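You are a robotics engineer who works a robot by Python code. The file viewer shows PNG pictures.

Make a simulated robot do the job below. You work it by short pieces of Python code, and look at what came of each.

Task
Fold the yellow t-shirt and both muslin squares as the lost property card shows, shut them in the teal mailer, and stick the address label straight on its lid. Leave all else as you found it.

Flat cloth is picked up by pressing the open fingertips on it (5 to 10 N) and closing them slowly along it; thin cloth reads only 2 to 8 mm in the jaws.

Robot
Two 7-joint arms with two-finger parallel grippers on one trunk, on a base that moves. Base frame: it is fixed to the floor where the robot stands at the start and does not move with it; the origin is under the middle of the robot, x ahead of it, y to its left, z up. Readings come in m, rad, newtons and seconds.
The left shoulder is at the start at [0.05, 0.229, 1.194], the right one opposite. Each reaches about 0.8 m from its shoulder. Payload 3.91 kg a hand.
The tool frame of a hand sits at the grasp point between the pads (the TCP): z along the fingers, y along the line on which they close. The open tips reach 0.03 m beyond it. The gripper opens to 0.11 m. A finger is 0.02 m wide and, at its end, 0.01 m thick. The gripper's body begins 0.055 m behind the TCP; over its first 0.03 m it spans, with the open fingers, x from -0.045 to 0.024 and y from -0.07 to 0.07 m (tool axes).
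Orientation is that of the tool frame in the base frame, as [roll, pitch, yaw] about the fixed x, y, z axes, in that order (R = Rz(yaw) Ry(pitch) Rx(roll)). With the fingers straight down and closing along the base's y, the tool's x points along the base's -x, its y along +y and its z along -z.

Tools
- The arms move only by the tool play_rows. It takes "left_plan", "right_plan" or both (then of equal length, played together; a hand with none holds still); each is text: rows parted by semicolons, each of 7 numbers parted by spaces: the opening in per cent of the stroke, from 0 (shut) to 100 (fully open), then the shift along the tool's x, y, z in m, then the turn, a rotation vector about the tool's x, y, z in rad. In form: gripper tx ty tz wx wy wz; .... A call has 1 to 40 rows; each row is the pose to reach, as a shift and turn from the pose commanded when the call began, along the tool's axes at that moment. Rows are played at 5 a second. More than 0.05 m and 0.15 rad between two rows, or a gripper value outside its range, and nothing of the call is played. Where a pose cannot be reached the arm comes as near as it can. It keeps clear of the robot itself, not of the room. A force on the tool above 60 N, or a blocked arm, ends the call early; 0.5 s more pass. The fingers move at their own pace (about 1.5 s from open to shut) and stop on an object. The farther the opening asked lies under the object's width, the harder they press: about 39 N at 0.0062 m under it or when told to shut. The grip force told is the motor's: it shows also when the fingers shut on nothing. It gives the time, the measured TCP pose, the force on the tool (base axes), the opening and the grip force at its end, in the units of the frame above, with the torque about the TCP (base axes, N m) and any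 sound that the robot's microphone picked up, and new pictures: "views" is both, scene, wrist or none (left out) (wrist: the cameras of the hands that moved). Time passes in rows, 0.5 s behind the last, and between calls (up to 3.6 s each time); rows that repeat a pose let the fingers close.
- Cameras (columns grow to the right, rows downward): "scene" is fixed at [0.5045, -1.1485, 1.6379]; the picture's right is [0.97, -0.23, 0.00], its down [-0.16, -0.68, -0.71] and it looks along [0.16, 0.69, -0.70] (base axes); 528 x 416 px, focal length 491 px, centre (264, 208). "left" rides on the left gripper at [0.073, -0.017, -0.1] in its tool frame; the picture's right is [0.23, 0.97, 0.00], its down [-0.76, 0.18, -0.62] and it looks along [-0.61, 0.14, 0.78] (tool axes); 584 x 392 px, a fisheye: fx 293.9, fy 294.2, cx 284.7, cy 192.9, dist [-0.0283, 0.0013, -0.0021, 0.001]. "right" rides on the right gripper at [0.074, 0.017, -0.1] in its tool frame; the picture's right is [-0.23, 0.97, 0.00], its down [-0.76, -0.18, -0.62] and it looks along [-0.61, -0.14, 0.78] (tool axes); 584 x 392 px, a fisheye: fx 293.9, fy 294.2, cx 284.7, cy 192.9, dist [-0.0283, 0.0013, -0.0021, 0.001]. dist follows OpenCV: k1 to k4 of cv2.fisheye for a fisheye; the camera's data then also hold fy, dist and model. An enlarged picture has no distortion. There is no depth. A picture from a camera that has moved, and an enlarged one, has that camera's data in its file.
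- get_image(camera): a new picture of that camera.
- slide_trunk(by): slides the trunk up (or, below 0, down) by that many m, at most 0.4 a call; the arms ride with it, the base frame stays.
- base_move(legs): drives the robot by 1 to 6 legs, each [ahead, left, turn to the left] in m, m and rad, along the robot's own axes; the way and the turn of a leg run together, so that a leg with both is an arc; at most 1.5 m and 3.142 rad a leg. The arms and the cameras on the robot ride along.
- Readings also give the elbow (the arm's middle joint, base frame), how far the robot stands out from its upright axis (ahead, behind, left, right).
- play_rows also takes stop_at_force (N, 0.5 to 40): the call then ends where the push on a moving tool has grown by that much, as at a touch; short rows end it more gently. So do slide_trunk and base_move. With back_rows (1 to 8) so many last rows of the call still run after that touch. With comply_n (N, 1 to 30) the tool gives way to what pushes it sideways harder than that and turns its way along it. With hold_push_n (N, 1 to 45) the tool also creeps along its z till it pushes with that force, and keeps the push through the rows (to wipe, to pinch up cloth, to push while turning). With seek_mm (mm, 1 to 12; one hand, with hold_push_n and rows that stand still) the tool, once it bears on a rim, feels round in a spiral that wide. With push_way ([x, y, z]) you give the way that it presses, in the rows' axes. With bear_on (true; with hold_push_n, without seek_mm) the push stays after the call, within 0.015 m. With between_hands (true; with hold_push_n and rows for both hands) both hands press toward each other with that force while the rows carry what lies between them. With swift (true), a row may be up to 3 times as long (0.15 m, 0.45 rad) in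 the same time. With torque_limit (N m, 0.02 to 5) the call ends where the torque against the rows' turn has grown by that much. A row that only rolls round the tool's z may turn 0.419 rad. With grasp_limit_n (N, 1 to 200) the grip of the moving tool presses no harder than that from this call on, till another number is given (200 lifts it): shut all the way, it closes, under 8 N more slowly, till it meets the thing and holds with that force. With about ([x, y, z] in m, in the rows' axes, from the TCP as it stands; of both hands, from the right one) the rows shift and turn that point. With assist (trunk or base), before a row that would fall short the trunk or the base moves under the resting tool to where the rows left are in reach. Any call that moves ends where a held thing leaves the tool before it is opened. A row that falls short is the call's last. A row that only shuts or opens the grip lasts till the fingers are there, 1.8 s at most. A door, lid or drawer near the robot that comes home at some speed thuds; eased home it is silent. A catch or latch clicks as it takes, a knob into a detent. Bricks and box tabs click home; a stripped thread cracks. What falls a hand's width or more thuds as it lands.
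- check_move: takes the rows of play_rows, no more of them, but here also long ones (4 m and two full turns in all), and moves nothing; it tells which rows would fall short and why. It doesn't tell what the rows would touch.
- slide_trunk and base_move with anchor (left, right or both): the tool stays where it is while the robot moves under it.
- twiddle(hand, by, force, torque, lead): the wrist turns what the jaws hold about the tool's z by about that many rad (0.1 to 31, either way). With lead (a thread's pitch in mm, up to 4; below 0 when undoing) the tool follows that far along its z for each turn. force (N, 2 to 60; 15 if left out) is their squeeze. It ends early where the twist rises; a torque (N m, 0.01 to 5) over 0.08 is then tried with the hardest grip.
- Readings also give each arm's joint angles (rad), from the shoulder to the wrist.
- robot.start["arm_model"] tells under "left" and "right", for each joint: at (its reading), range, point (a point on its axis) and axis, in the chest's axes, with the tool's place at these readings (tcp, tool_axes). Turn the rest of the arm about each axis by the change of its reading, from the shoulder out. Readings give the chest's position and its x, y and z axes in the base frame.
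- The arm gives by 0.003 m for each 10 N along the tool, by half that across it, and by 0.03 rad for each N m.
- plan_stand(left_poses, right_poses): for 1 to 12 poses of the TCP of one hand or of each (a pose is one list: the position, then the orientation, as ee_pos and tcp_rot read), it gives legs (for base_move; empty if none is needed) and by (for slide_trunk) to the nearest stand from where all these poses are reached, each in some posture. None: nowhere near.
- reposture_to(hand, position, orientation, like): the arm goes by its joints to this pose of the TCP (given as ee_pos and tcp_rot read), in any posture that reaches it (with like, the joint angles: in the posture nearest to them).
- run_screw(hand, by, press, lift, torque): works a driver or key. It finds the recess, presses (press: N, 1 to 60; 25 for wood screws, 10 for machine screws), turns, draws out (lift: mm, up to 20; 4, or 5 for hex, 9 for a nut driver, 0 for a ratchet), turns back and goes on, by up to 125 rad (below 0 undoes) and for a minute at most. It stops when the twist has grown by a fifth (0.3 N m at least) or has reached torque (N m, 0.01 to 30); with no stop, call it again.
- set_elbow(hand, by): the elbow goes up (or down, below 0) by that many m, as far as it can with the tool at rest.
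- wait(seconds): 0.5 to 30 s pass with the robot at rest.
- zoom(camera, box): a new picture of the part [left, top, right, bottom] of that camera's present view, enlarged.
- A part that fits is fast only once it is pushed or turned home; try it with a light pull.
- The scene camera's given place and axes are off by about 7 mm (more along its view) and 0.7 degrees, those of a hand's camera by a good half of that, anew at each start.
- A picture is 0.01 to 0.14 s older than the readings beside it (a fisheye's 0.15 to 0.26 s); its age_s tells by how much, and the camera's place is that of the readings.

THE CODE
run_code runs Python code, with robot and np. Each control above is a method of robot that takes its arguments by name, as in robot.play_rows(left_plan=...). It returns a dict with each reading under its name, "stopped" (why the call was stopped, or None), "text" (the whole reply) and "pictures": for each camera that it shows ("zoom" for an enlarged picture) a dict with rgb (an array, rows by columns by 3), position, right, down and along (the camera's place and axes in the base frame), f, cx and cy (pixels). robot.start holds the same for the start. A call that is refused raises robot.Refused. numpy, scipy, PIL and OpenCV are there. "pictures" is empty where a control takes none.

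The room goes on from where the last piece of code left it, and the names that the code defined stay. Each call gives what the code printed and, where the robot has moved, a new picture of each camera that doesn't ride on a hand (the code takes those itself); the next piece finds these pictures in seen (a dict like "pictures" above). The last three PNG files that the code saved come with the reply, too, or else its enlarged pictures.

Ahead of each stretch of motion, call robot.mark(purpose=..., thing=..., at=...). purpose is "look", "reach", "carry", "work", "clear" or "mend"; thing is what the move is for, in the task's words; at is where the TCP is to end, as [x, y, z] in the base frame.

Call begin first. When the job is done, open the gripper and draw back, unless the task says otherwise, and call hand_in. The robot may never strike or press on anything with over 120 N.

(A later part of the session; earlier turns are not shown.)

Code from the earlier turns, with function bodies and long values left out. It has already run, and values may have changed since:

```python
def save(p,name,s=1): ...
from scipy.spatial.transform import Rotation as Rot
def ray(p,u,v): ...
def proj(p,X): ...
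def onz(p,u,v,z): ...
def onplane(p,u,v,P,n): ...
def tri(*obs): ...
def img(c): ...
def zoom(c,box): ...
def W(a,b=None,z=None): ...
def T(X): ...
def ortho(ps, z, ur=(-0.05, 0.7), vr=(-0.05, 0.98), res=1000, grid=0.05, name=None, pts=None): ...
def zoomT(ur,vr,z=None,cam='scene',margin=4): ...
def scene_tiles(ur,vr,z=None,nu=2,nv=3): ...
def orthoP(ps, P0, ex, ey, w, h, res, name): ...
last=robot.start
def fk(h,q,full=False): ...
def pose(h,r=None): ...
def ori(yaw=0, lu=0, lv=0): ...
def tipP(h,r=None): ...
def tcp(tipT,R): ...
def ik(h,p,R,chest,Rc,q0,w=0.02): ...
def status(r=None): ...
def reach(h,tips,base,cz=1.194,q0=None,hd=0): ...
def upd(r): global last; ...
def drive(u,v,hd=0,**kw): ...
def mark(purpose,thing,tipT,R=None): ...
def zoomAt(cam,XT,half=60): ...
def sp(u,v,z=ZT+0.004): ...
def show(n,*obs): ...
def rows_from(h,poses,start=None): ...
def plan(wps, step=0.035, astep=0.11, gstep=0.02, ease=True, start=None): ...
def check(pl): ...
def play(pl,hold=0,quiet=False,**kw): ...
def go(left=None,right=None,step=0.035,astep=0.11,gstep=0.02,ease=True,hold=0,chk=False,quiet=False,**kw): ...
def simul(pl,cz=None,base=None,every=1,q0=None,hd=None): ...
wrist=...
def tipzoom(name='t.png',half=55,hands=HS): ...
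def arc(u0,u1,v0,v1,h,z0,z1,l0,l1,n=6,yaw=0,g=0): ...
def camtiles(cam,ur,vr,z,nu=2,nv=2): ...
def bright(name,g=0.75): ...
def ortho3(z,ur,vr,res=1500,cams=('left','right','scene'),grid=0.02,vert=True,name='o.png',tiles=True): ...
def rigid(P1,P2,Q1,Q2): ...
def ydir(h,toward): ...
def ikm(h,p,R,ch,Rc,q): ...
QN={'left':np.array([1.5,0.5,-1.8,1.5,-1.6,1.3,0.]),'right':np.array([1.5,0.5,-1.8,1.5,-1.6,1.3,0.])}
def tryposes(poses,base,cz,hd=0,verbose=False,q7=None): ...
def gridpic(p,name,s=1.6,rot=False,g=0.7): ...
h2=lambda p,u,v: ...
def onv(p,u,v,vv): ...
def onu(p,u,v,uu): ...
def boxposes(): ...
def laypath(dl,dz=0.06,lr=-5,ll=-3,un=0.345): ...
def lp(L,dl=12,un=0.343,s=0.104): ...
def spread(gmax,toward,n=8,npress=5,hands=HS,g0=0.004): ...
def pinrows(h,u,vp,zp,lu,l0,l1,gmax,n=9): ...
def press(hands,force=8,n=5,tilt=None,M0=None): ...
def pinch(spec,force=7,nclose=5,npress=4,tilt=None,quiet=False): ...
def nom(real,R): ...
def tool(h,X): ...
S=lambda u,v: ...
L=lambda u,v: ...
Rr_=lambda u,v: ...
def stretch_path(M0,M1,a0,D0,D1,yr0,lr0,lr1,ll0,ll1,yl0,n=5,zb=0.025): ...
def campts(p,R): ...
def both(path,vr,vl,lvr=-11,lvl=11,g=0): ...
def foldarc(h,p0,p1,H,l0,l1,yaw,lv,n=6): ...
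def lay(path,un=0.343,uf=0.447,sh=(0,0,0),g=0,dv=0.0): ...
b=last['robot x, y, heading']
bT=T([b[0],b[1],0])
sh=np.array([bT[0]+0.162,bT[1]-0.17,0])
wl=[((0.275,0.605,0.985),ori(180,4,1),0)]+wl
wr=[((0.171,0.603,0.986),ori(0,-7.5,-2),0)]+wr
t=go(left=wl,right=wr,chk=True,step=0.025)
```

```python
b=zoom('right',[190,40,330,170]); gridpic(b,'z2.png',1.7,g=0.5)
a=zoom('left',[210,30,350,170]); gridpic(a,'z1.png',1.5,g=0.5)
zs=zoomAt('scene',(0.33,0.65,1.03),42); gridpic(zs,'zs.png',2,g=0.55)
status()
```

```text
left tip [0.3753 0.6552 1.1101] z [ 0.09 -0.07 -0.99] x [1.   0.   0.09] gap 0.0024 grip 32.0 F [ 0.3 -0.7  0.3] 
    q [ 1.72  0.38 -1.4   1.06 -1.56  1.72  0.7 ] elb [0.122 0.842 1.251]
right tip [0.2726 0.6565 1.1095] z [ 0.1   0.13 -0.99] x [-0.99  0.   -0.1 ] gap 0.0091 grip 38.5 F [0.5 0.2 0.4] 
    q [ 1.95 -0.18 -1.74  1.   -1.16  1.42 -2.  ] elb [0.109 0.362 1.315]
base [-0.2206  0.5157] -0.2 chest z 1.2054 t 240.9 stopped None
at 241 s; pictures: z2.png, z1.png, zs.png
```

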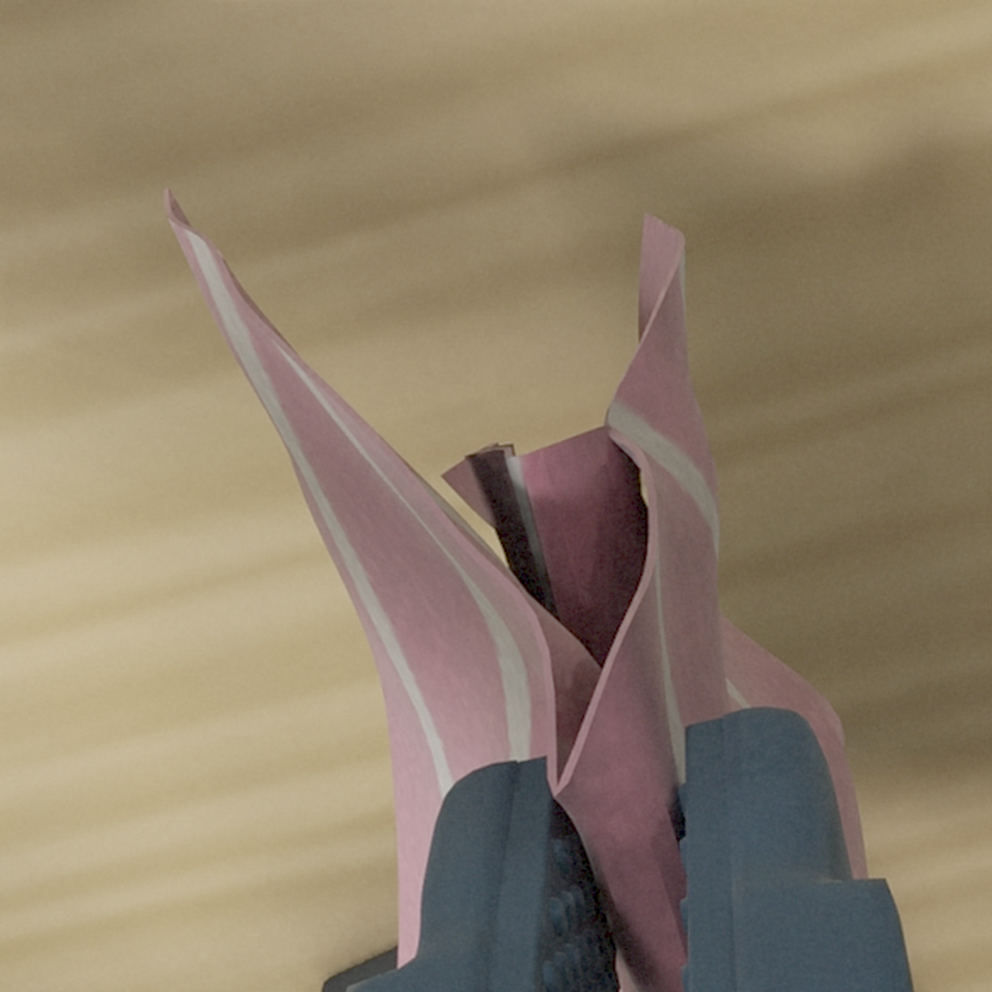

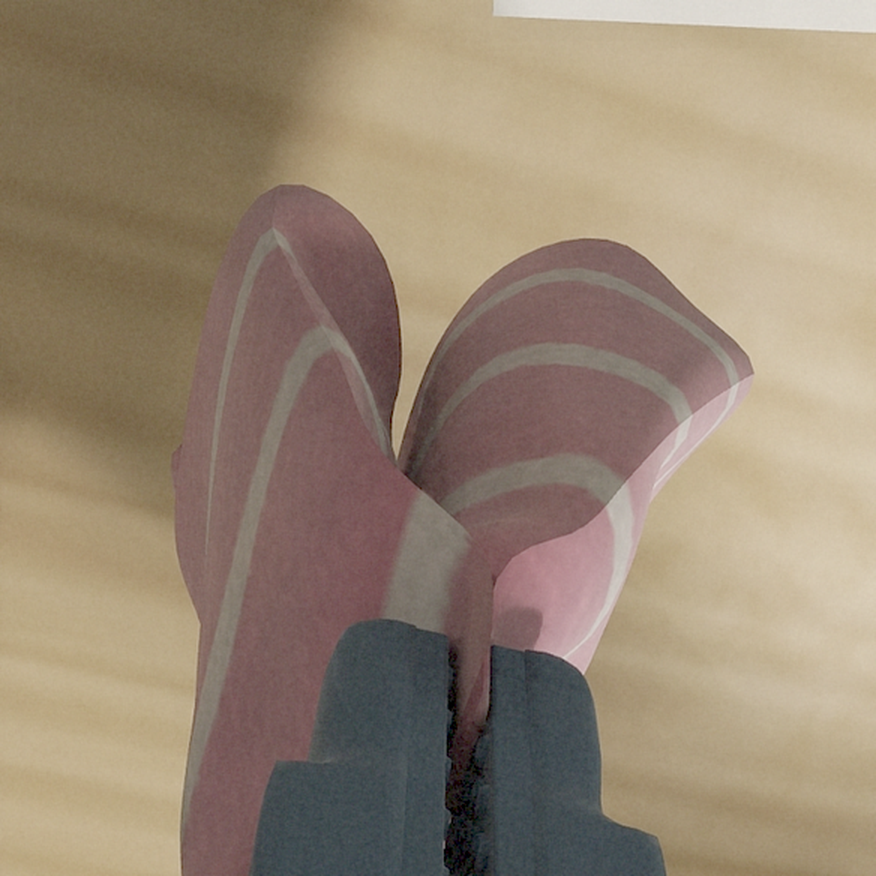

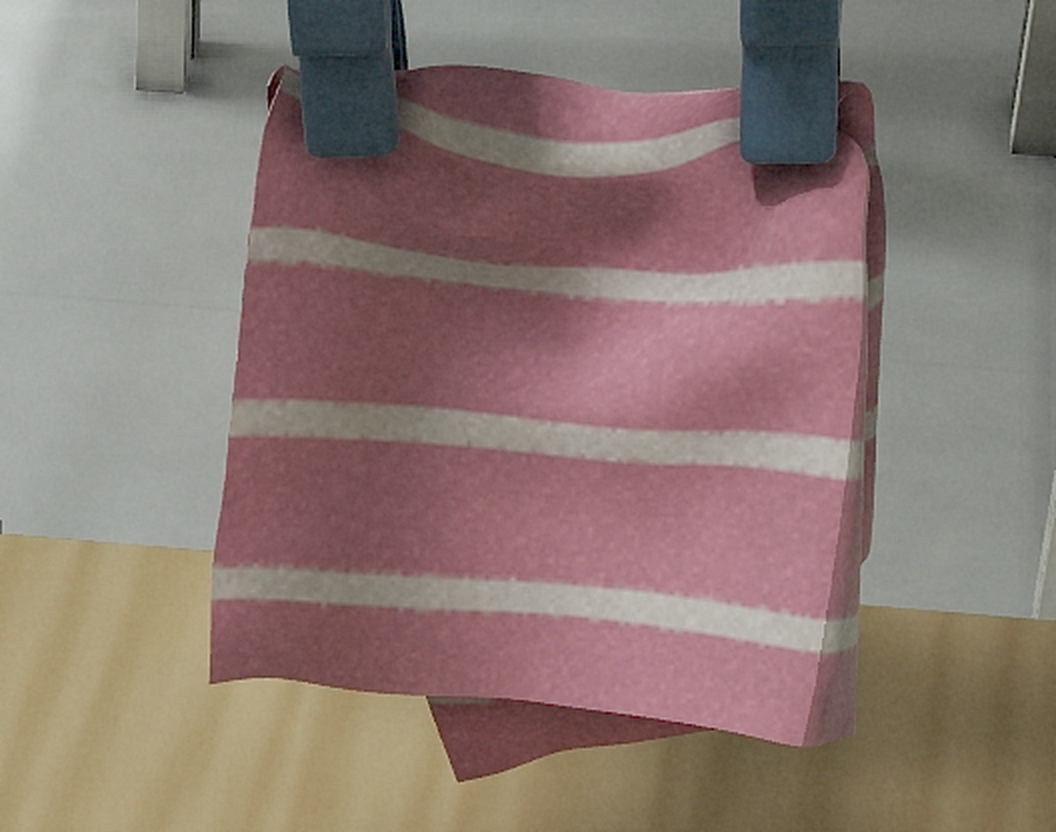

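```python
print(QN)
def nf(path,un=-0.012,D=0.258,ll=11):
    wl=[((un+D,v,z),ori(0,ll,lv),0) for v,z,lv in path]; wr=[((un,v,z),ori(-180,-ll,lv),0) for v,z,lv in path]
    return wl,wr
path=[(0.42,1.14,0),(0.52,1.05,-3),(0.64,0.94,-8),(0.745,0.862,-15),(0.62,0.93,-22),(0.50,0.853,-33),(0.47,0.867,-33)]
wl,wr=nf(path)
for base,cz in (((-0.31,0.55),1.204),((-0.33,0.58),1.204),((-0.28,0.58),1.244)):
    print(base,cz)
    tryposes({'left':[(t,R) for t,R,g in wl],'right':[(t,R) for t,R,g in wr]},base,cz,verbose=True,q7={'left':-2,'right':1.2})
```

```text
{'left': array([ 1.5,  0.5, -1.8,  1.5, -1.6,  1.3,  0. ]), 'right': array([ 1.5,  0.5, -1.8,  1.5, -1.6,  1.3,  0. ])}
(-0.31, 0.55) 1.204
left [0.246 0.42  1.14 ] err 0.035 0.16 [ 1.86 -0.38 -1.57  0.34 -1.25  1.76 -2.36] elb [0.01 0.65 1.28]
left [0.246 0.52  1.05 ] err 0.002 0.01 [ 1.69 -0.38 -1.67  0.15 -1.35  1.84 -2.6 ] elb [0.02 0.65 1.24]
left [0.246 0.64  0.94 ] err 0.000 0.00 [ 1.56  0.1  -1.76  0.82 -1.43  1.66 -2.43] elb [0.05 0.79 1.2 ]
left [0.246 0.745 0.862] err 0.000 0.00 [ 1.46  0.25 -1.88  0.86 -1.54  1.56 -2.51] elb [0.04 0.84 1.16]
left [0.246 0.62  0.93 ] err 0.000 0.00 [ 1.51 -0.19 -1.87  0.48 -1.52  1.77 -2.49] elb [0.04 0.7  1.18]
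left [0.246 0.5   0.853] err 0.049 0.23 [ 1.28 -0.38 -1.57  0.43 -2.04  1.7  -2.33] elb [0.01 0.65 1.12]
left [0.246 0.47  0.867] err 0.059 0.28 [ 1.31 -0.38 -1.57  0.5  -2.01  1.7  -2.28] elb [0.01 0.65 1.13]
right [-0.012  0.42   1.14 ] err 0.000 0.00 [ 2.09  0.76 -1.45  2.34 -1.16  1.65  1.61] elb [-0.05  0.12  1.32]
right [-0.012  0.52   1.05 ] err 0.000 0.00 [ 1.9   0.4  -1.61  2.3  -1.48  1.45  1.9 ] elb [0.02 0.22 1.3 ]
right [-0.012  0.64   0.94 ] err 0.000 0.00 [ 1.66  0.01 -1.8   2.02 -1.83  1.29  2.07] elb [0.05 0.34 1.23]
right [-0.012  0.745  0.862] err 0.000 0.00 [ 1.45 -0.25 -1.92  1.66 -2.02  1.11  2.06] elb [0.03 0.42 1.16]
right [-0.012  0.62   0.93 ] err 0.000 0.00 [ 1.59  0.25 -1.86  2.21 -2.1   1.08  2.12] elb [0.05 0.26 1.2 ]
right [-0.012  0.5    0.853] err 0.000 0.00 [ 1.38  0.83 -2.11  2.34 -2.54  0.67  1.89] elb [-0.04  0.1   1.15]
right [-0.012  0.47   0.867] err 0.000 0.00 [ 1.48  0.95 -2.17  2.39 -2.46  0.61  1.79] elb [-0.07  0.08  1.17]
(-0.33, 0.58) 1.204
left [0.246 0.42  1.14 ] err 0.053 0.25 [ 1.85 -0.38 -1.57  0.37 -1.25  1.66 -2.34] elb [-0.01  0.68  1.28]
left [0.246 0.52  1.05 ] err 0.019 0.09 [ 1.69 -0.38 -1.59  0.2  -1.43  1.77 -2.54] elb [-0.    0.68  1.24]
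left [0.246 0.64  0.94 ] err 0.000 0.00 [ 1.51 -0.12 -1.7   0.44 -1.51  1.7  -2.58] elb [0.02 0.75 1.18]
left [0.246 0.745 0.862] err 0.000 0.00 [ 1.4   0.08 -1.8   0.59 -1.6   1.6  -2.61] elb [0.03 0.81 1.15]
left [0.246 0.62  0.93 ] err 0.011 0.05 [ 1.46 -0.38 -1.82  0.13 -1.63  1.75 -2.64] elb [-0.    0.68  1.17]
left [0.246 0.5   0.853] err 0.067 0.32 [ 1.3  -0.38 -1.57  0.46 -2.03  1.63 -2.31] elb [-0.01  0.68  1.13]
left [0.246 0.47  0.867] err 0.077 0.37 [ 1.32 -0.38 -1.57  0.51 -2.    1.62 -2.27] elb [-0.01  0.68  1.14]
right [-0.012  0.42   1.14 ] err 0.000 0.00 [ 2.06  0.87 -1.46  2.32 -1.2   1.69  1.48] elb [-0.09  0.13  1.31]
right [-0.012  0.52   1.05 ] err 0.000 0.00 [ 1.86  0.53 -1.6   2.31 -1.5   1.48  1.78] elb [-0.01  0.21  1.28]
right [-0.012  0.64   0.94 ] err 0.000 0.00 [ 1.61  0.14 -1.77  2.07 -1.87  1.32  1.98] elb [0.03 0.33 1.21]
right [-0.012  0.745  0.862] err 0.000 0.00 [ 1.41 -0.12 -1.87  1.72 -2.07  1.15  1.99] elb [0.02 0.41 1.15]
right [-0.012  0.62   0.93 ] err 0.000 0.00 [ 1.54  0.39 -1.82  2.23 -2.09  1.09  1.98] elb [0.01 0.25 1.19]
right [-0.012  0.5    0.853] err 0.000 0.00 [ 1.37  0.95 -2.06  2.3  -2.37  0.61  1.65] elb [-0.09  0.11  1.16]
right [-0.012  0.47   0.867] err 0.000 0.00 [ 1.47  1.07 -2.13  2.33 -2.24  0.56  1.49] elb [-0.12  0.09  1.18]
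(-0.28, 0.58) 1.244
left [0.246 0.42  1.14 ] err 0.030 0.14 [ 1.79 -0.38 -1.57  0.48 -1.26  1.7  -2.24] elb [0.04 0.68 1.31]
left [0.246 0.52  1.05 ] err 0.000 0.00 [ 1.65 -0.27 -1.68  0.53 -1.32  1.74 -2.34] elb [0.06 0.71 1.26]
left [0.246 0.64  0.94 ] err 0.000 0.00 [ 1.51  0.08 -1.81  0.94 -1.42  1.57 -2.3 ] elb [0.08 0.82 1.22]
left [0.246 0.745 0.862] err 0.000 0.00 [ 1.41  0.23 -1.93  0.96 -1.53  1.48 -2.38] elb [0.07 0.86 1.19]
left [0.246 0.62  0.93 ] err 0.000 0.00 [ 1.46 -0.2  -1.91  0.6  -1.5   1.71 -2.35] elb [0.07 0.73 1.2 ]
left [0.246 0.5   0.853] err 0.055 0.26 [ 1.2  -0.38 -1.57  0.51 -2.07  1.66 -2.23] elb [0.03 0.68 1.14]
left [0.246 0.47  0.867] err 0.065 0.31 [ 1.23 -0.38 -1.57  0.57 -2.04  1.65 -2.18] elb [0.03 0.68 1.15]
right [-0.012  0.42   1.14 ] err 0.007 0.03 [ 2.01  0.88 -1.45  2.49 -1.2   1.64  1.63] elb [-0.04  0.12  1.34]
right [-0.012  0.52   1.05 ] err 0.000 0.00 [ 1.78  0.47 -1.64  2.48 -1.63  1.47  2.01] elb [0.05 0.23 1.3 ]
right [-0.012  0.64   0.94 ] err 0.000 0.00 [ 1.51  0.07 -1.85  2.15 -2.03  1.35  2.16] elb [0.08 0.35 1.22]
right [-0.012  0.745  0.862] err 0.000 0.00 [ 1.3  -0.17 -1.96  1.77 -2.22  1.17  2.14] elb [0.06 0.42 1.16]
right [-0.012  0.62   0.93 ] err 0.000 0.00 [ 1.45  0.32 -1.94  2.32 -2.32  1.13  2.18] elb [0.07 0.27 1.2 ]
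right [-0.012  0.5    0.853] err 0.000 0.00 [ 1.26  0.92 -2.19  2.33 -2.77  0.61  1.93] elb [-0.04  0.11  1.17]
right [-0.012  0.47   0.867] err 0.000 0.00 [ 1.37  1.04 -2.28  2.38 -2.7   0.54  1.82] elb [-0.07  0.09  1.2 ]
at 241 s; pictures: none, as the robot has not moved
```

```python
wl=[((0.377,0.657,1.125),ori(180,-3,6),0.03),((0.36,0.77,1.13),ori(150,0,38),0.04),((0.225,0.715,1.095),ori(90,0,85),0.04)]
wr=[((0.270,0.653,1.118),ori(-2,-6,-8),0),((0.24,0.605,1.175),ori(-40,-3,-8),0),((0.21,0.56,1.22),ori(-90,0,-8),0)]
t=go(left=wl,right=wr,chk=True,astep=0.13,gstep=0.012)
if 'short' not in t:
    mark('mend','pink muslin square: take its corners again after its inner layer slipped',wl[-1][0],wl[-1][1])
    r=go(left=wl,right=wr,astep=0.13,gstep=0.012)
```

```text
20 rows: every row is in reach
left joints allow a turn about the tool's z of: [1.92, -4.712]
right joints allow a turn about the tool's z of: [3.84, -2.618]
left tip [0.2252 0.715  1.0945] z [ 0.   -1.   -0.09] x [-0.   -0.09  1.  ] gap 0.0385 grip 0.0 F [ 2.3 -0.2  2.1] 
    q [ 0.64  1.08 -0.61  1.63 -0.51  1.25 -1.43] elb [-0.064  1.015  1.09 ]
right tip [0.2107 0.5596 1.2196] z [-0.    0.14 -0.99] x [-0.    0.99  0.14] gap 0.0101 grip 39.0 F [0.3 0.4 0.2] 
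    q [ 2.3   0.12 -1.83  1.3  -0.78  1.51 -0.47] elb [0.064 0.269 1.406]
base [-0.2206  0.5157] -0.2 chest z 1.2048 t 245.8 stopped None
at 246 s; pictures: scene
```

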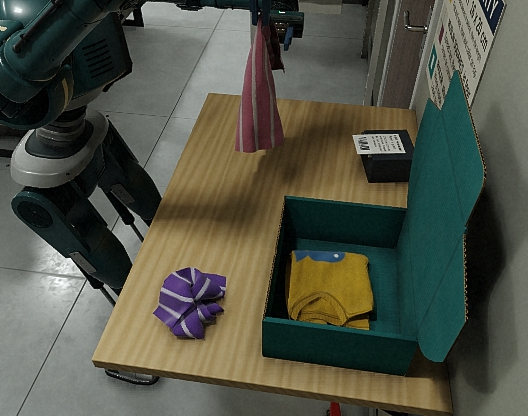

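```python
zs=zoom('scene',[210,0,330,170]); gridpic(zs,'zs.png',2.4)
zr=zoom('right',[190,0,370,170]); gridpic(zr,'zr.png',1.7,g=0.6)
zl=zoom('left',[180,0,390,200]); gridpic(zl,'zl.png',1.7,g=0.6)
```

```text
at 247 s; pictures: zs.png, zr.png, zl.png
```

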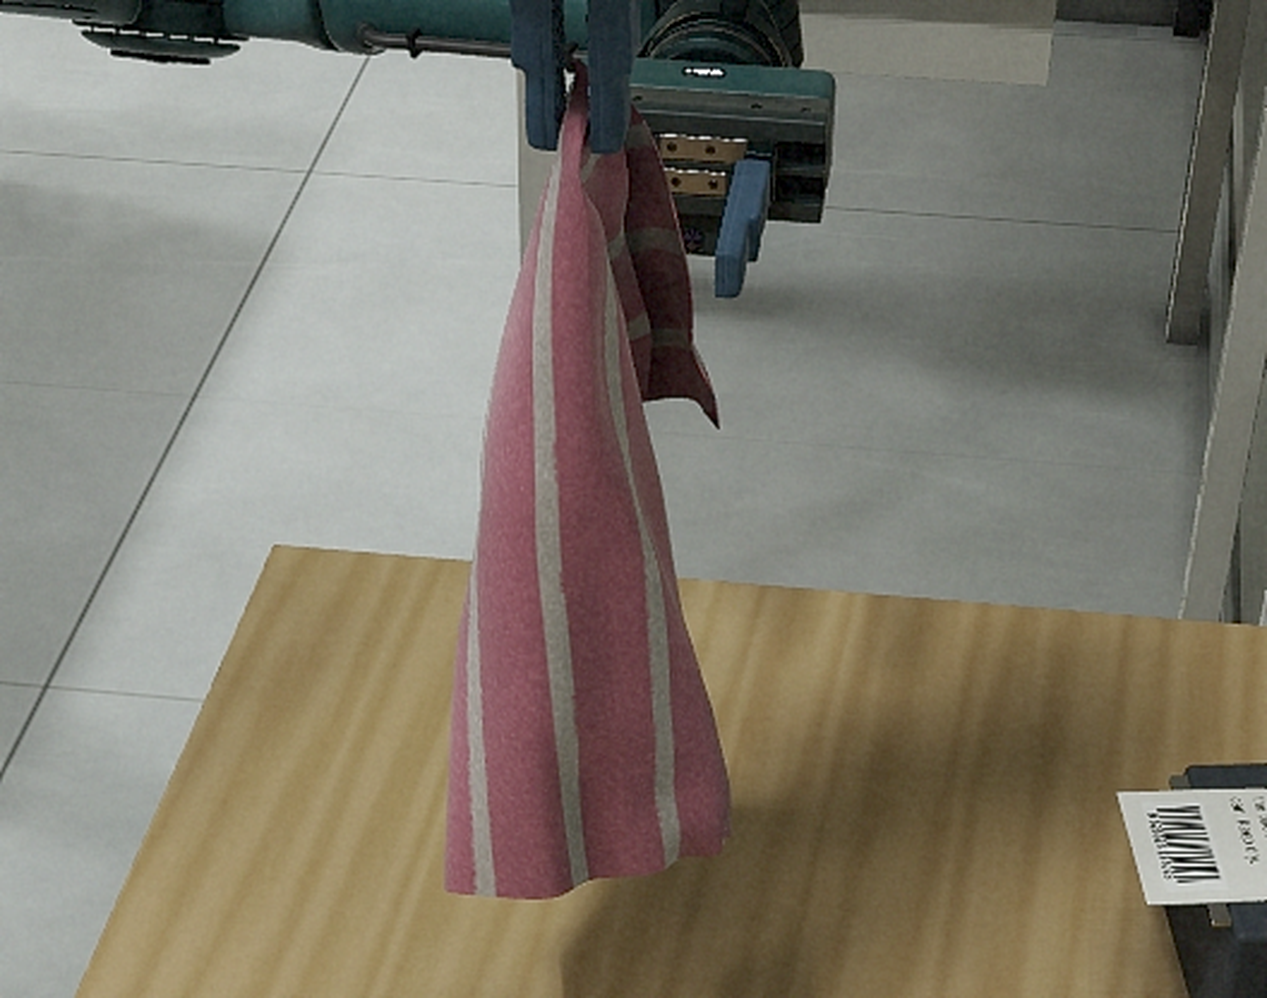

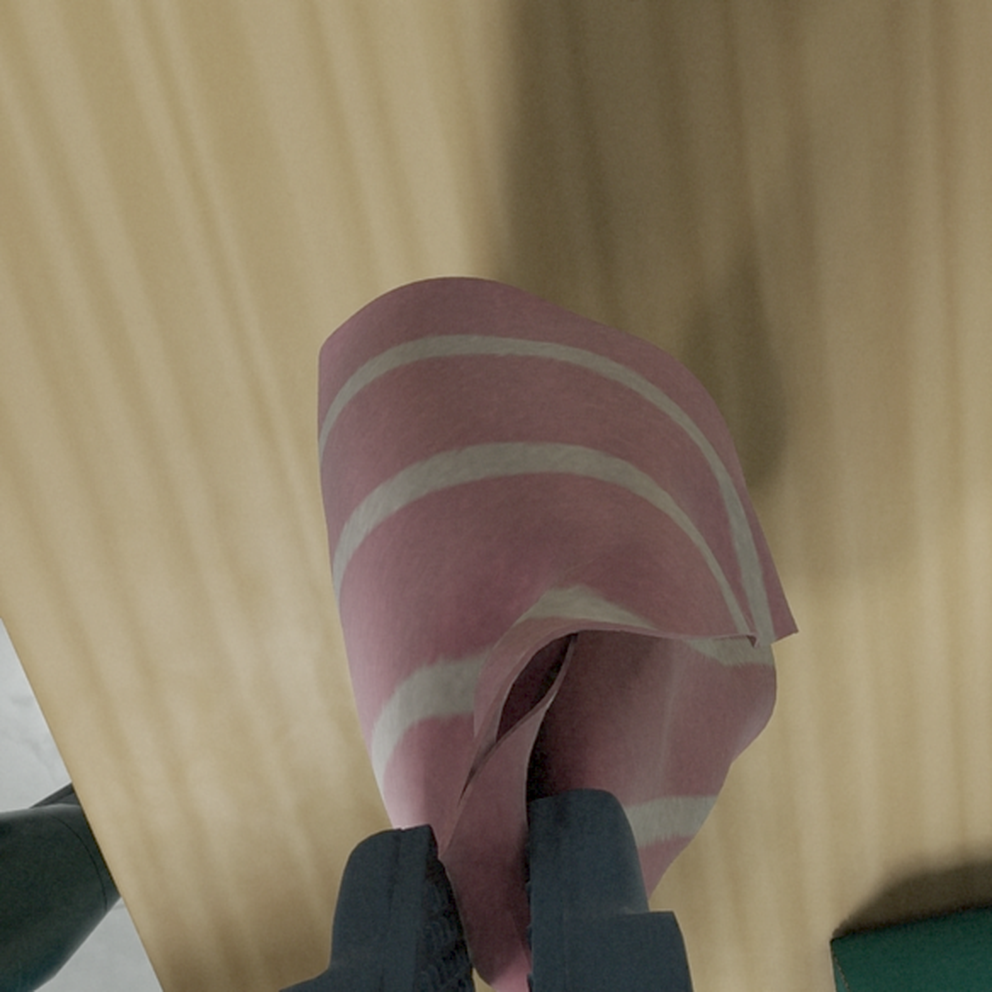

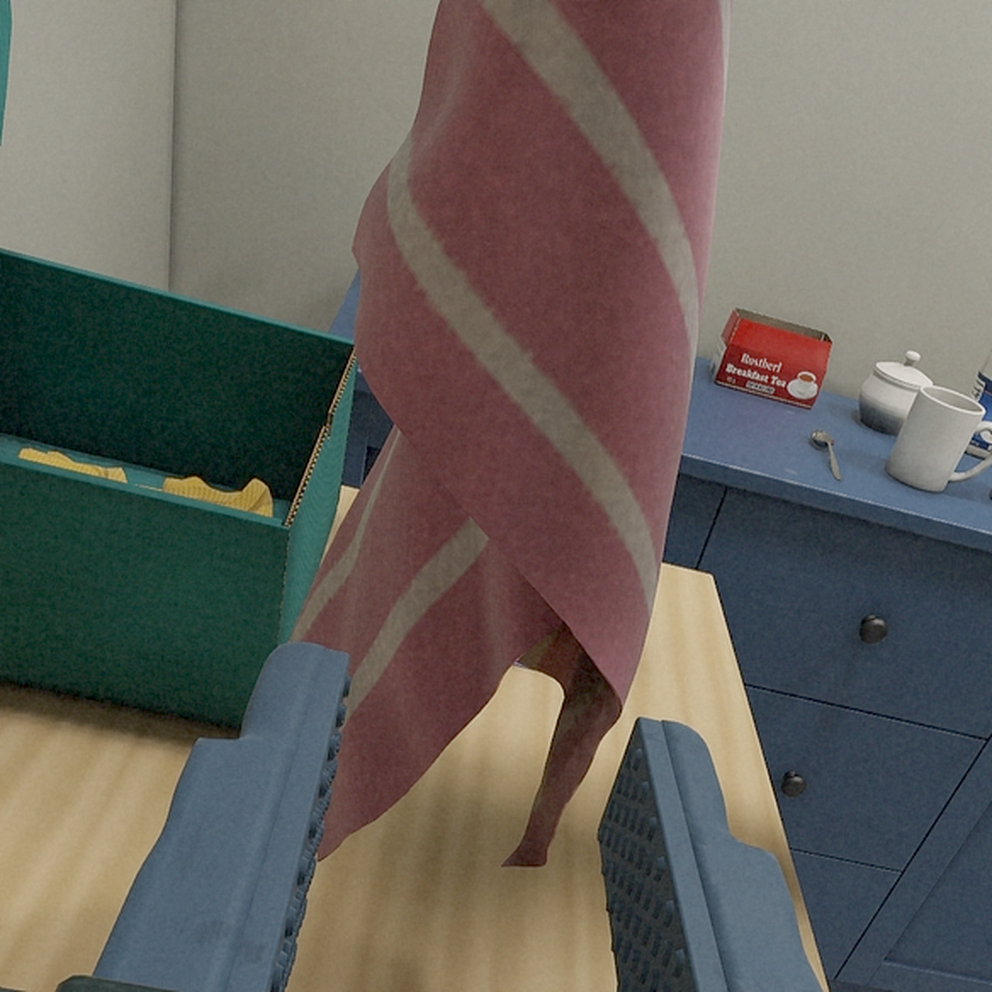

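```python
S=lambda u,v:(zs,u/2.4,v/2.4); L=lambda u,v:(zl,u/1.7,v/1.7); Rr_=lambda u,v:(zr,u/1.7,v/1.7)
show('C',S(718,428),Rr_(797,632)); show('C2',L(352,250),Rr_(797,632)); show('C3',L(352,250),S(718,428))
show('st1',S(692,338),Rr_(765,635)); show('st2',S(685,240),Rr_(720,645))
show('edge',L(398,428),Rr_(700,380)); show('edge2',L(620,700),Rr_(330,335));show('edge3',L(520,575),Rr_(480,280))
show('A',L(320,860),S(731,835)); show('D',L(503,866),S(447,890))
```

```text
C [0.265  0.5547 1.1089] [0.0069, 0.0069]
C2 [0.262  0.5558 1.1165] [0.0048, 0.0048]
C3 [0.2702 0.5462 1.1146] [0.0025, 0.0025]
st1 [0.2551 0.5626 1.1394] [0.0057, 0.0057]
st2 [0.2483 0.5706 1.1719] [0.0083, 0.0083]
edge [0.2489 0.5977 1.0965] [0.0006, 0.0006]
edge2 [0.185  0.6196 1.0581] [0.005, 0.005]
edge3 [0.2163 0.6216 1.0821] [0.0031, 0.0031]
A [0.268  0.5491 0.9328] [0.0149, 0.0149]
D [0.1792 0.5133 0.9191] [0.0064, 0.0064]
at 247 s; pictures: none, as the robot has not moved
```

```python
RB=Rot.from_euler('z',-20,degrees=True).as_matrix()@ori(90,0,80)
wr=[((0.23,0.56,1.22),ori(50,0,-8),0)]
wl=[((0.225,0.675,1.125),RB,0.04)]
t=go(left=wl,right=wr,chk=True,astep=0.13)
if 'short' not in t:
    r=go(left=wl,right=wr,astep=0.13)
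```

```text
21 rows: every row is in reach
left joints allow a turn about the tool's z of: [1.92, -4.712]
right joints allow a turn about the tool's z of: [6.283, -0.175]
left tip [0.2252 0.6747 1.1256] z [-0.34 -0.92 -0.17] x [-0.06 -0.16  0.99] gap 0.0385 grip 0.0 F [ 2.3 -0.1  2.1] 
    q [ 0.97  0.83 -0.74  1.41 -0.63  1.61 -1.31] elb [0.02  0.964 1.093]
right tip [0.2295 0.5595 1.2203] z [ 0.01  0.14 -0.99] x [-0.64 -0.76 -0.11] gap 0.0021 grip 36.7 F [0.2 0.2 0.3] 
    q [ 2.04  0.12 -1.48  1.23 -1.11  1.71 -2.82] elb [0.103 0.27  1.348]
base [-0.2206  0.5157] -0.2 chest z 1.2059 t 251.6 stopped None
at 252 s; pictures: scene
```

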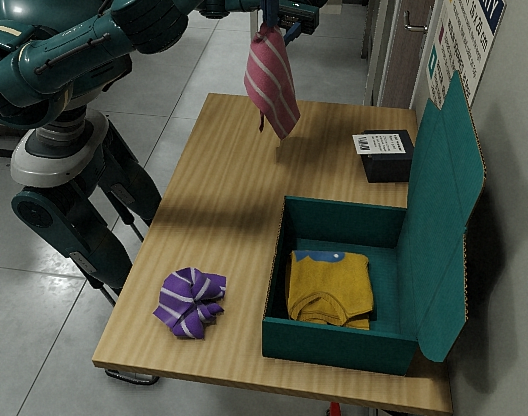

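```python
zs=zoom('scene',[210,0,330,170]); gridpic(zs,'zs.png',2)
zr=zoom('right',[190,20,390,220]); gridpic(zr,'zr.png',1.7,g=0.6)
zl=zoom('left',[180,0,390,200]); gridpic(zl,'zl.png',1.7,g=0.6)
```

```text
at 254 s; pictures: zs.png, zr.png, zl.png
```

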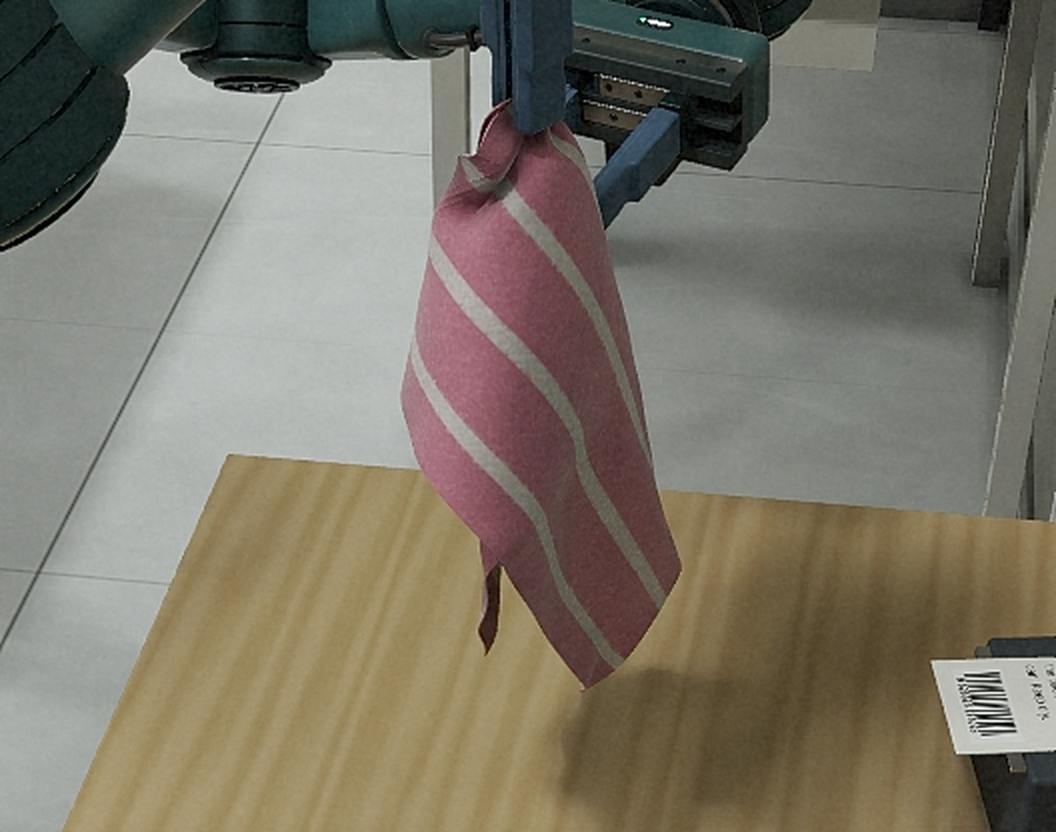

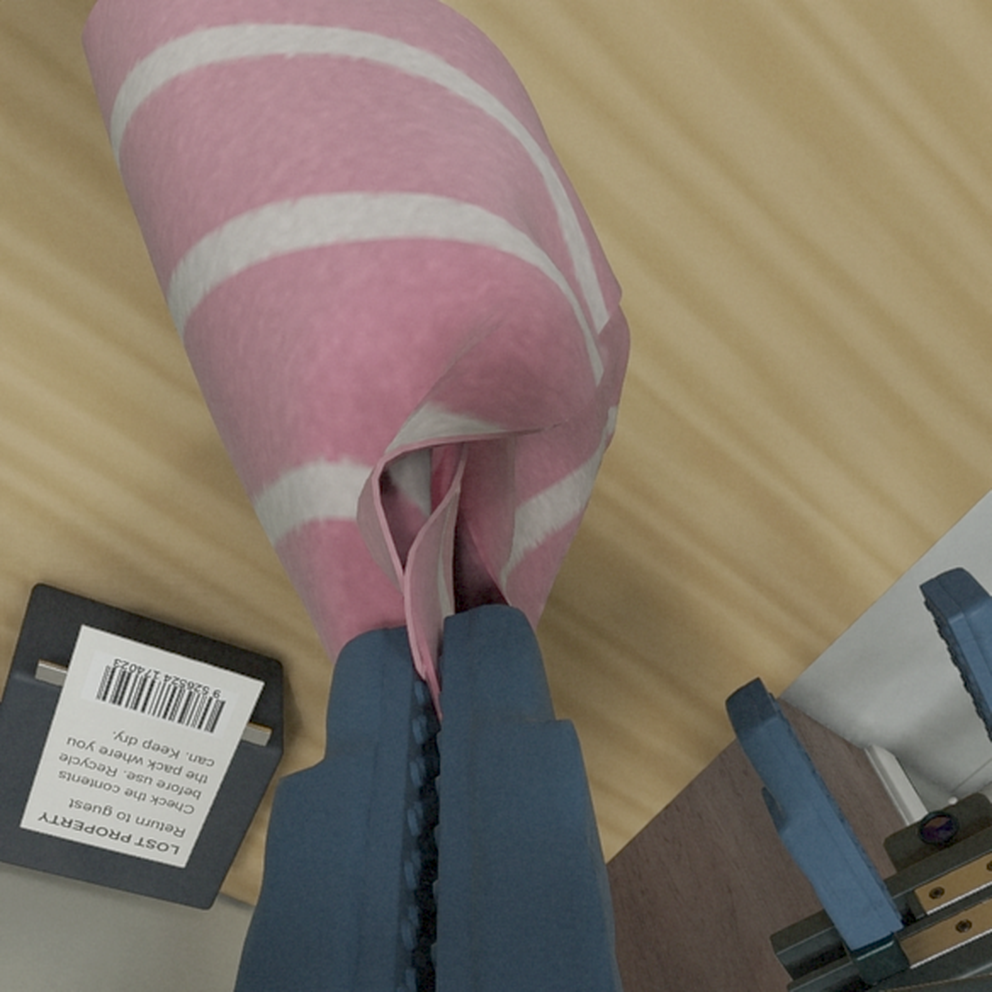

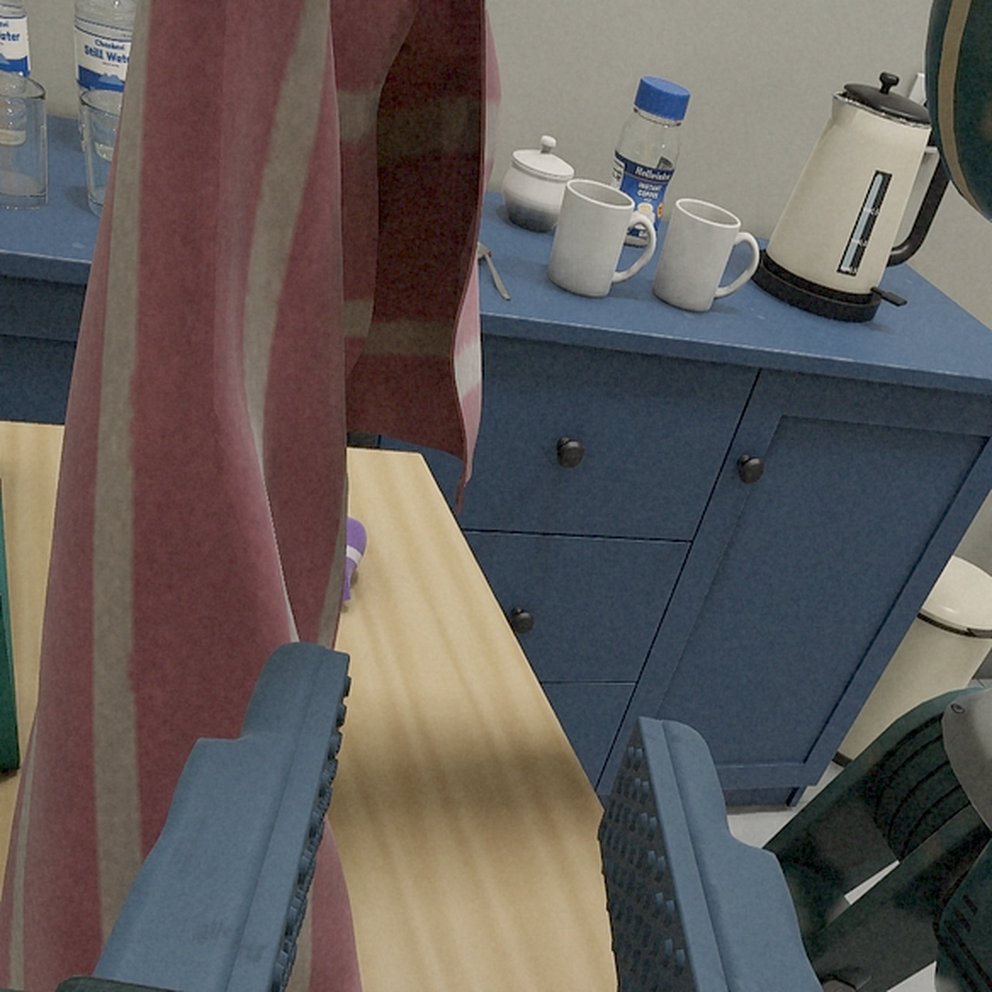

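```python
S=lambda u,v:(zs,u/2,v/2); L=lambda u,v:(zl,u/1.7,v/1.7); Rr_=lambda u,v:(zr,u/1.7,v/1.7)
for q in ((620,303),(629,335),(624,380),(615,410)): show('C',L(458,515),Rr_(*q))
show('st1',L(455,350),Rr_(603,330)); show('st2',L(482,125),Rr_(600,382))
show('tip near',L(640,718),Rr_(925,585)); show('tip far',L(349,655),Rr_(760,680))
p,R=pose('left'); print(T(p+0.039*R[:,2]+0.006*R[:,0]+0.019*R[:,1]),T(p+0.039*R[:,2]+0.006*R[:,0]-0.019*R[:,1]))
show('C s',L(458,515),S(402,398)); show('C s2',L(470,455),S(402,398))
zr2=zoom('right',[290,50,350,130]); gridpic(zr2,'z2.png',1.5,g=0.6)
```

```text
C [0.2004 0.5854 1.1141] [0.002, 0.002]
C [0.2028 0.5898 1.1167] [0.0015, 0.0015]
C [0.207  0.5943 1.1196] [0.0007, 0.0007]
C [0.2101 0.5967 1.1214] [0.0027, 0.0027]
st1 [0.2026 0.575  1.1409] [0.003, 0.003]
st2 [0.2027 0.5665 1.1738] [0.0025, 0.0025]
tip near [0.2022 0.6696 1.132 ] [0.0013, 0.0013]
tip far [0.2401 0.6568 1.1324] [0.0031, 0.0031]
[0.2039 0.6719 1.13  ] [0.2396 0.6589 1.13  ]
C s [0.186  0.5429 1.0903] [0.0012, 0.0012]
C s2 [0.1851 0.5323 1.0986] [0.0047, 0.0047]
at 254 s; pictures: z2.png
```

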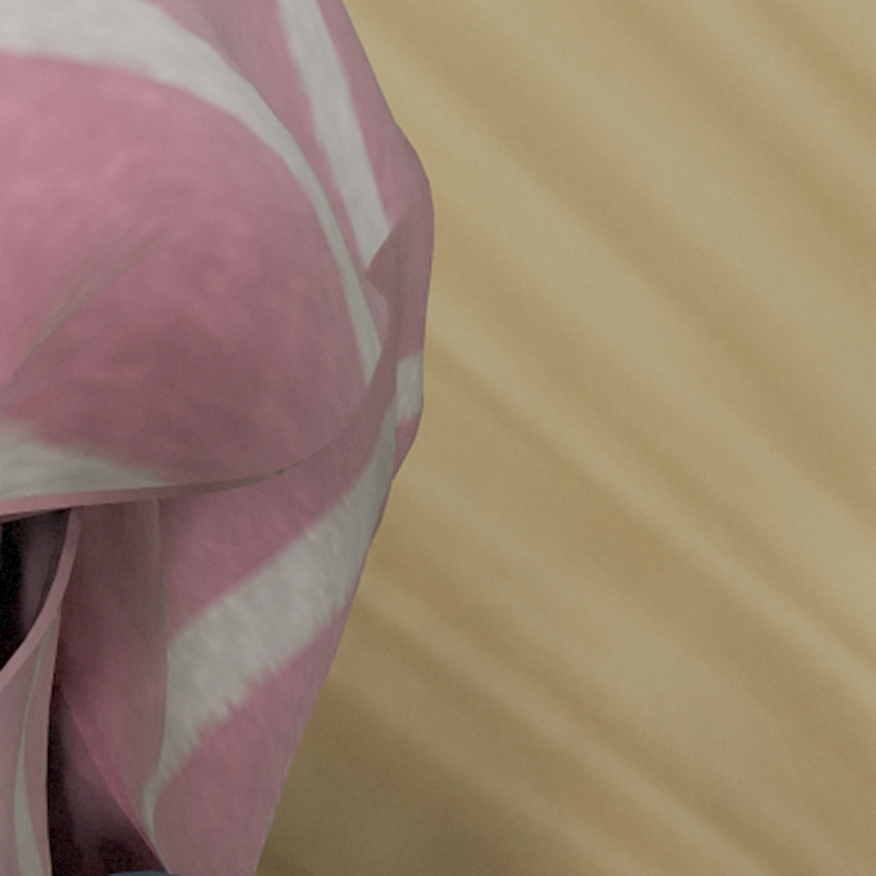

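```python
mark('mend','pink muslin square: corner',(0.195,0.576,1.118),RB)
r=go(left=[((0.209,0.615,1.124),RB,0.025),((0.195,0.576,1.118),RB,0.024)],step=0.025,quiet=True)
zl=zoomAt('left',tipP('left'),60); gridpic(zl,'zl.png',1.5,g=0.55)
zr=zoom('right',[250,50,390,190]); gridpic(zr,'zr.png',1.5,g=0.6)
```

```text
at 256 s; pictures: scene, zl.png, zr.png
```

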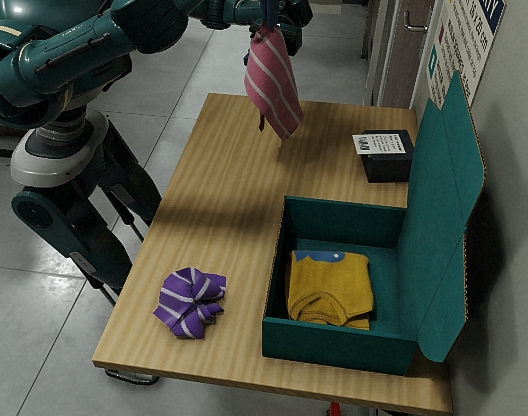

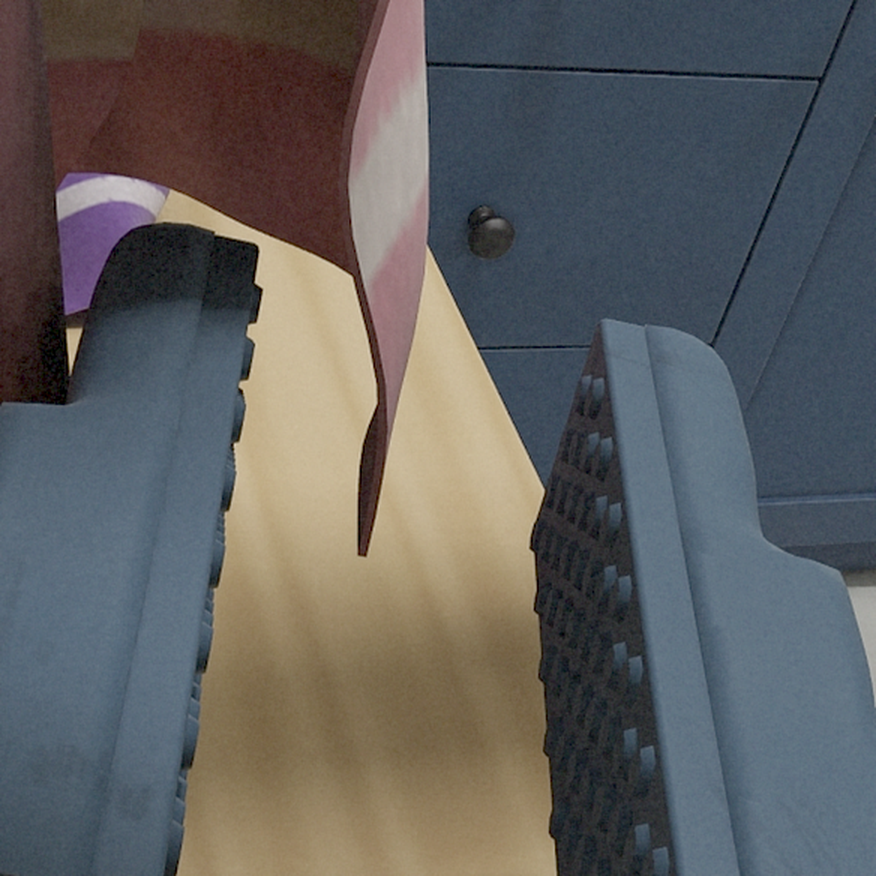

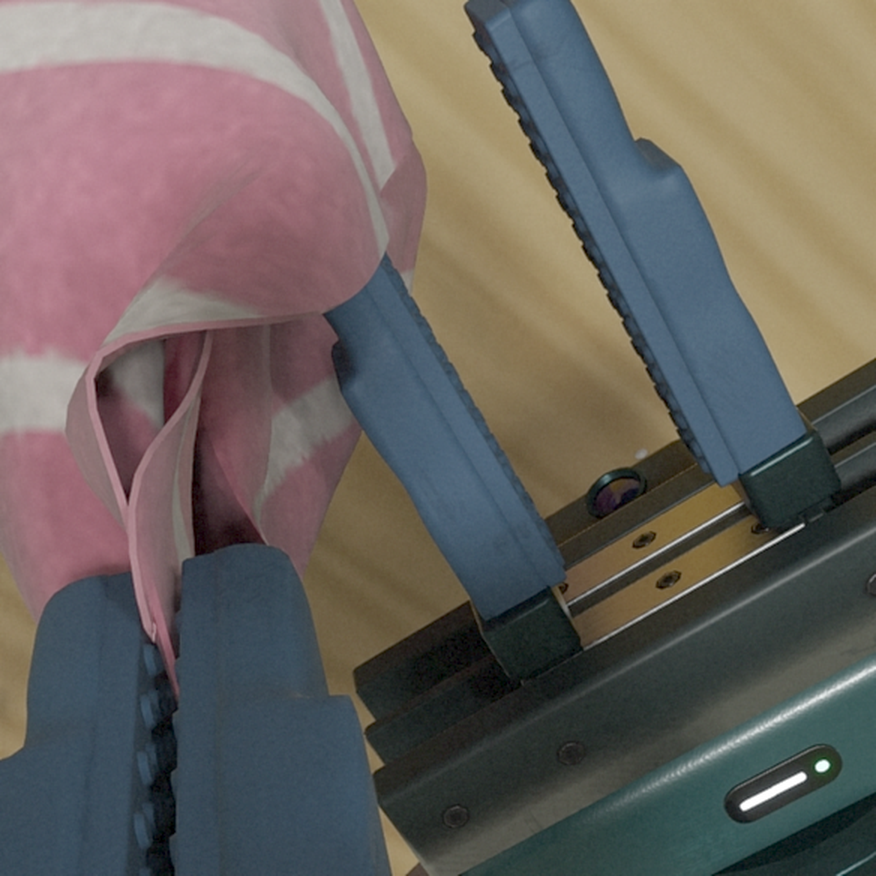

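```python
r=go(left=[((0.195,0.576,1.118),RB,0.0)],gstep=0.04,hold=1,quiet=True); print(r['left_finger_gap'],r['left_grip_force'])
wl=[((0.205,0.62,1.185),Rot.from_euler('z',-10,degrees=True).as_matrix()@ori(90,0,68),0),((0.21,0.61,1.245),ori(90,0,50),0),((0.21,0.585,1.30),ori(90,0,8),0)]
wr=[((0.222,0.525,1.21),ori(15,0,-25),0),((0.22,0.512,1.19),ori(-20,0,-42),0.035),((0.215,0.44,1.06),ori(-90,0,-85),0.035)]
t=go(left=wl,right=wr,chk=True,astep=0.14)
if 'short' not in t and r['left_finger_gap']<0.004:
    mark('mend','pink muslin square: second corner',wr[-1][0],wr[-1][1])
    r=go(left=wl,right=wr,astep=0.14)
```

```text
0.0018 37.3
22 rows: every row is in reach
left joints allow a turn about the tool's z of: [2.618, -4.014]
right joints allow a turn about the tool's z of: [5.411, -1.92]
left tip [0.2107 0.5847 1.2991] z [-0.   -0.14 -0.99] x [-0.   -0.99  0.14] gap 0.0018 grip 38.9 F [ 0.7 -0.6  0.2] 
    q [ 2.12  0.36 -1.35  1.3  -1.06  1.96 -0.44] elb [0.08  0.838 1.363]
right tip [0.214  0.44   1.0591] z [ 0.01  1.   -0.09] x [0.   0.09 1.  ] gap 0.0353 grip 0.1 F [2.2 0.7 5.2] 
    q [ 1.13  1.04 -1.41  1.8  -0.24  0.8  -1.7 ] elb [-0.014  0.031  1.133]
base [-0.2206  0.5157] -0.2 chest z 1.2046 t 261.1 stopped None
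at 261 s; pictures: scene
```

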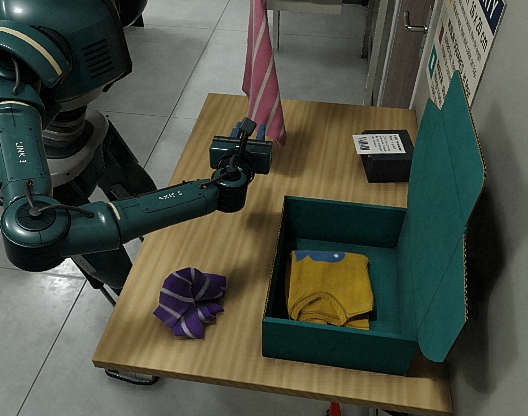

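```python
zs=zoom('scene',[210,0,330,170]); gridpic(zs,'zs.png',2.4)
zl=zoom('left',[210,0,370,160]); gridpic(zl,'zl.png',1.7,g=0.6)
zr=zoom('right',[180,0,390,200]); gridpic(zr,'zr.png',1.7,g=0.6)
```

```text
at 263 s; pictures: zs.png, zl.png, zr.png
```

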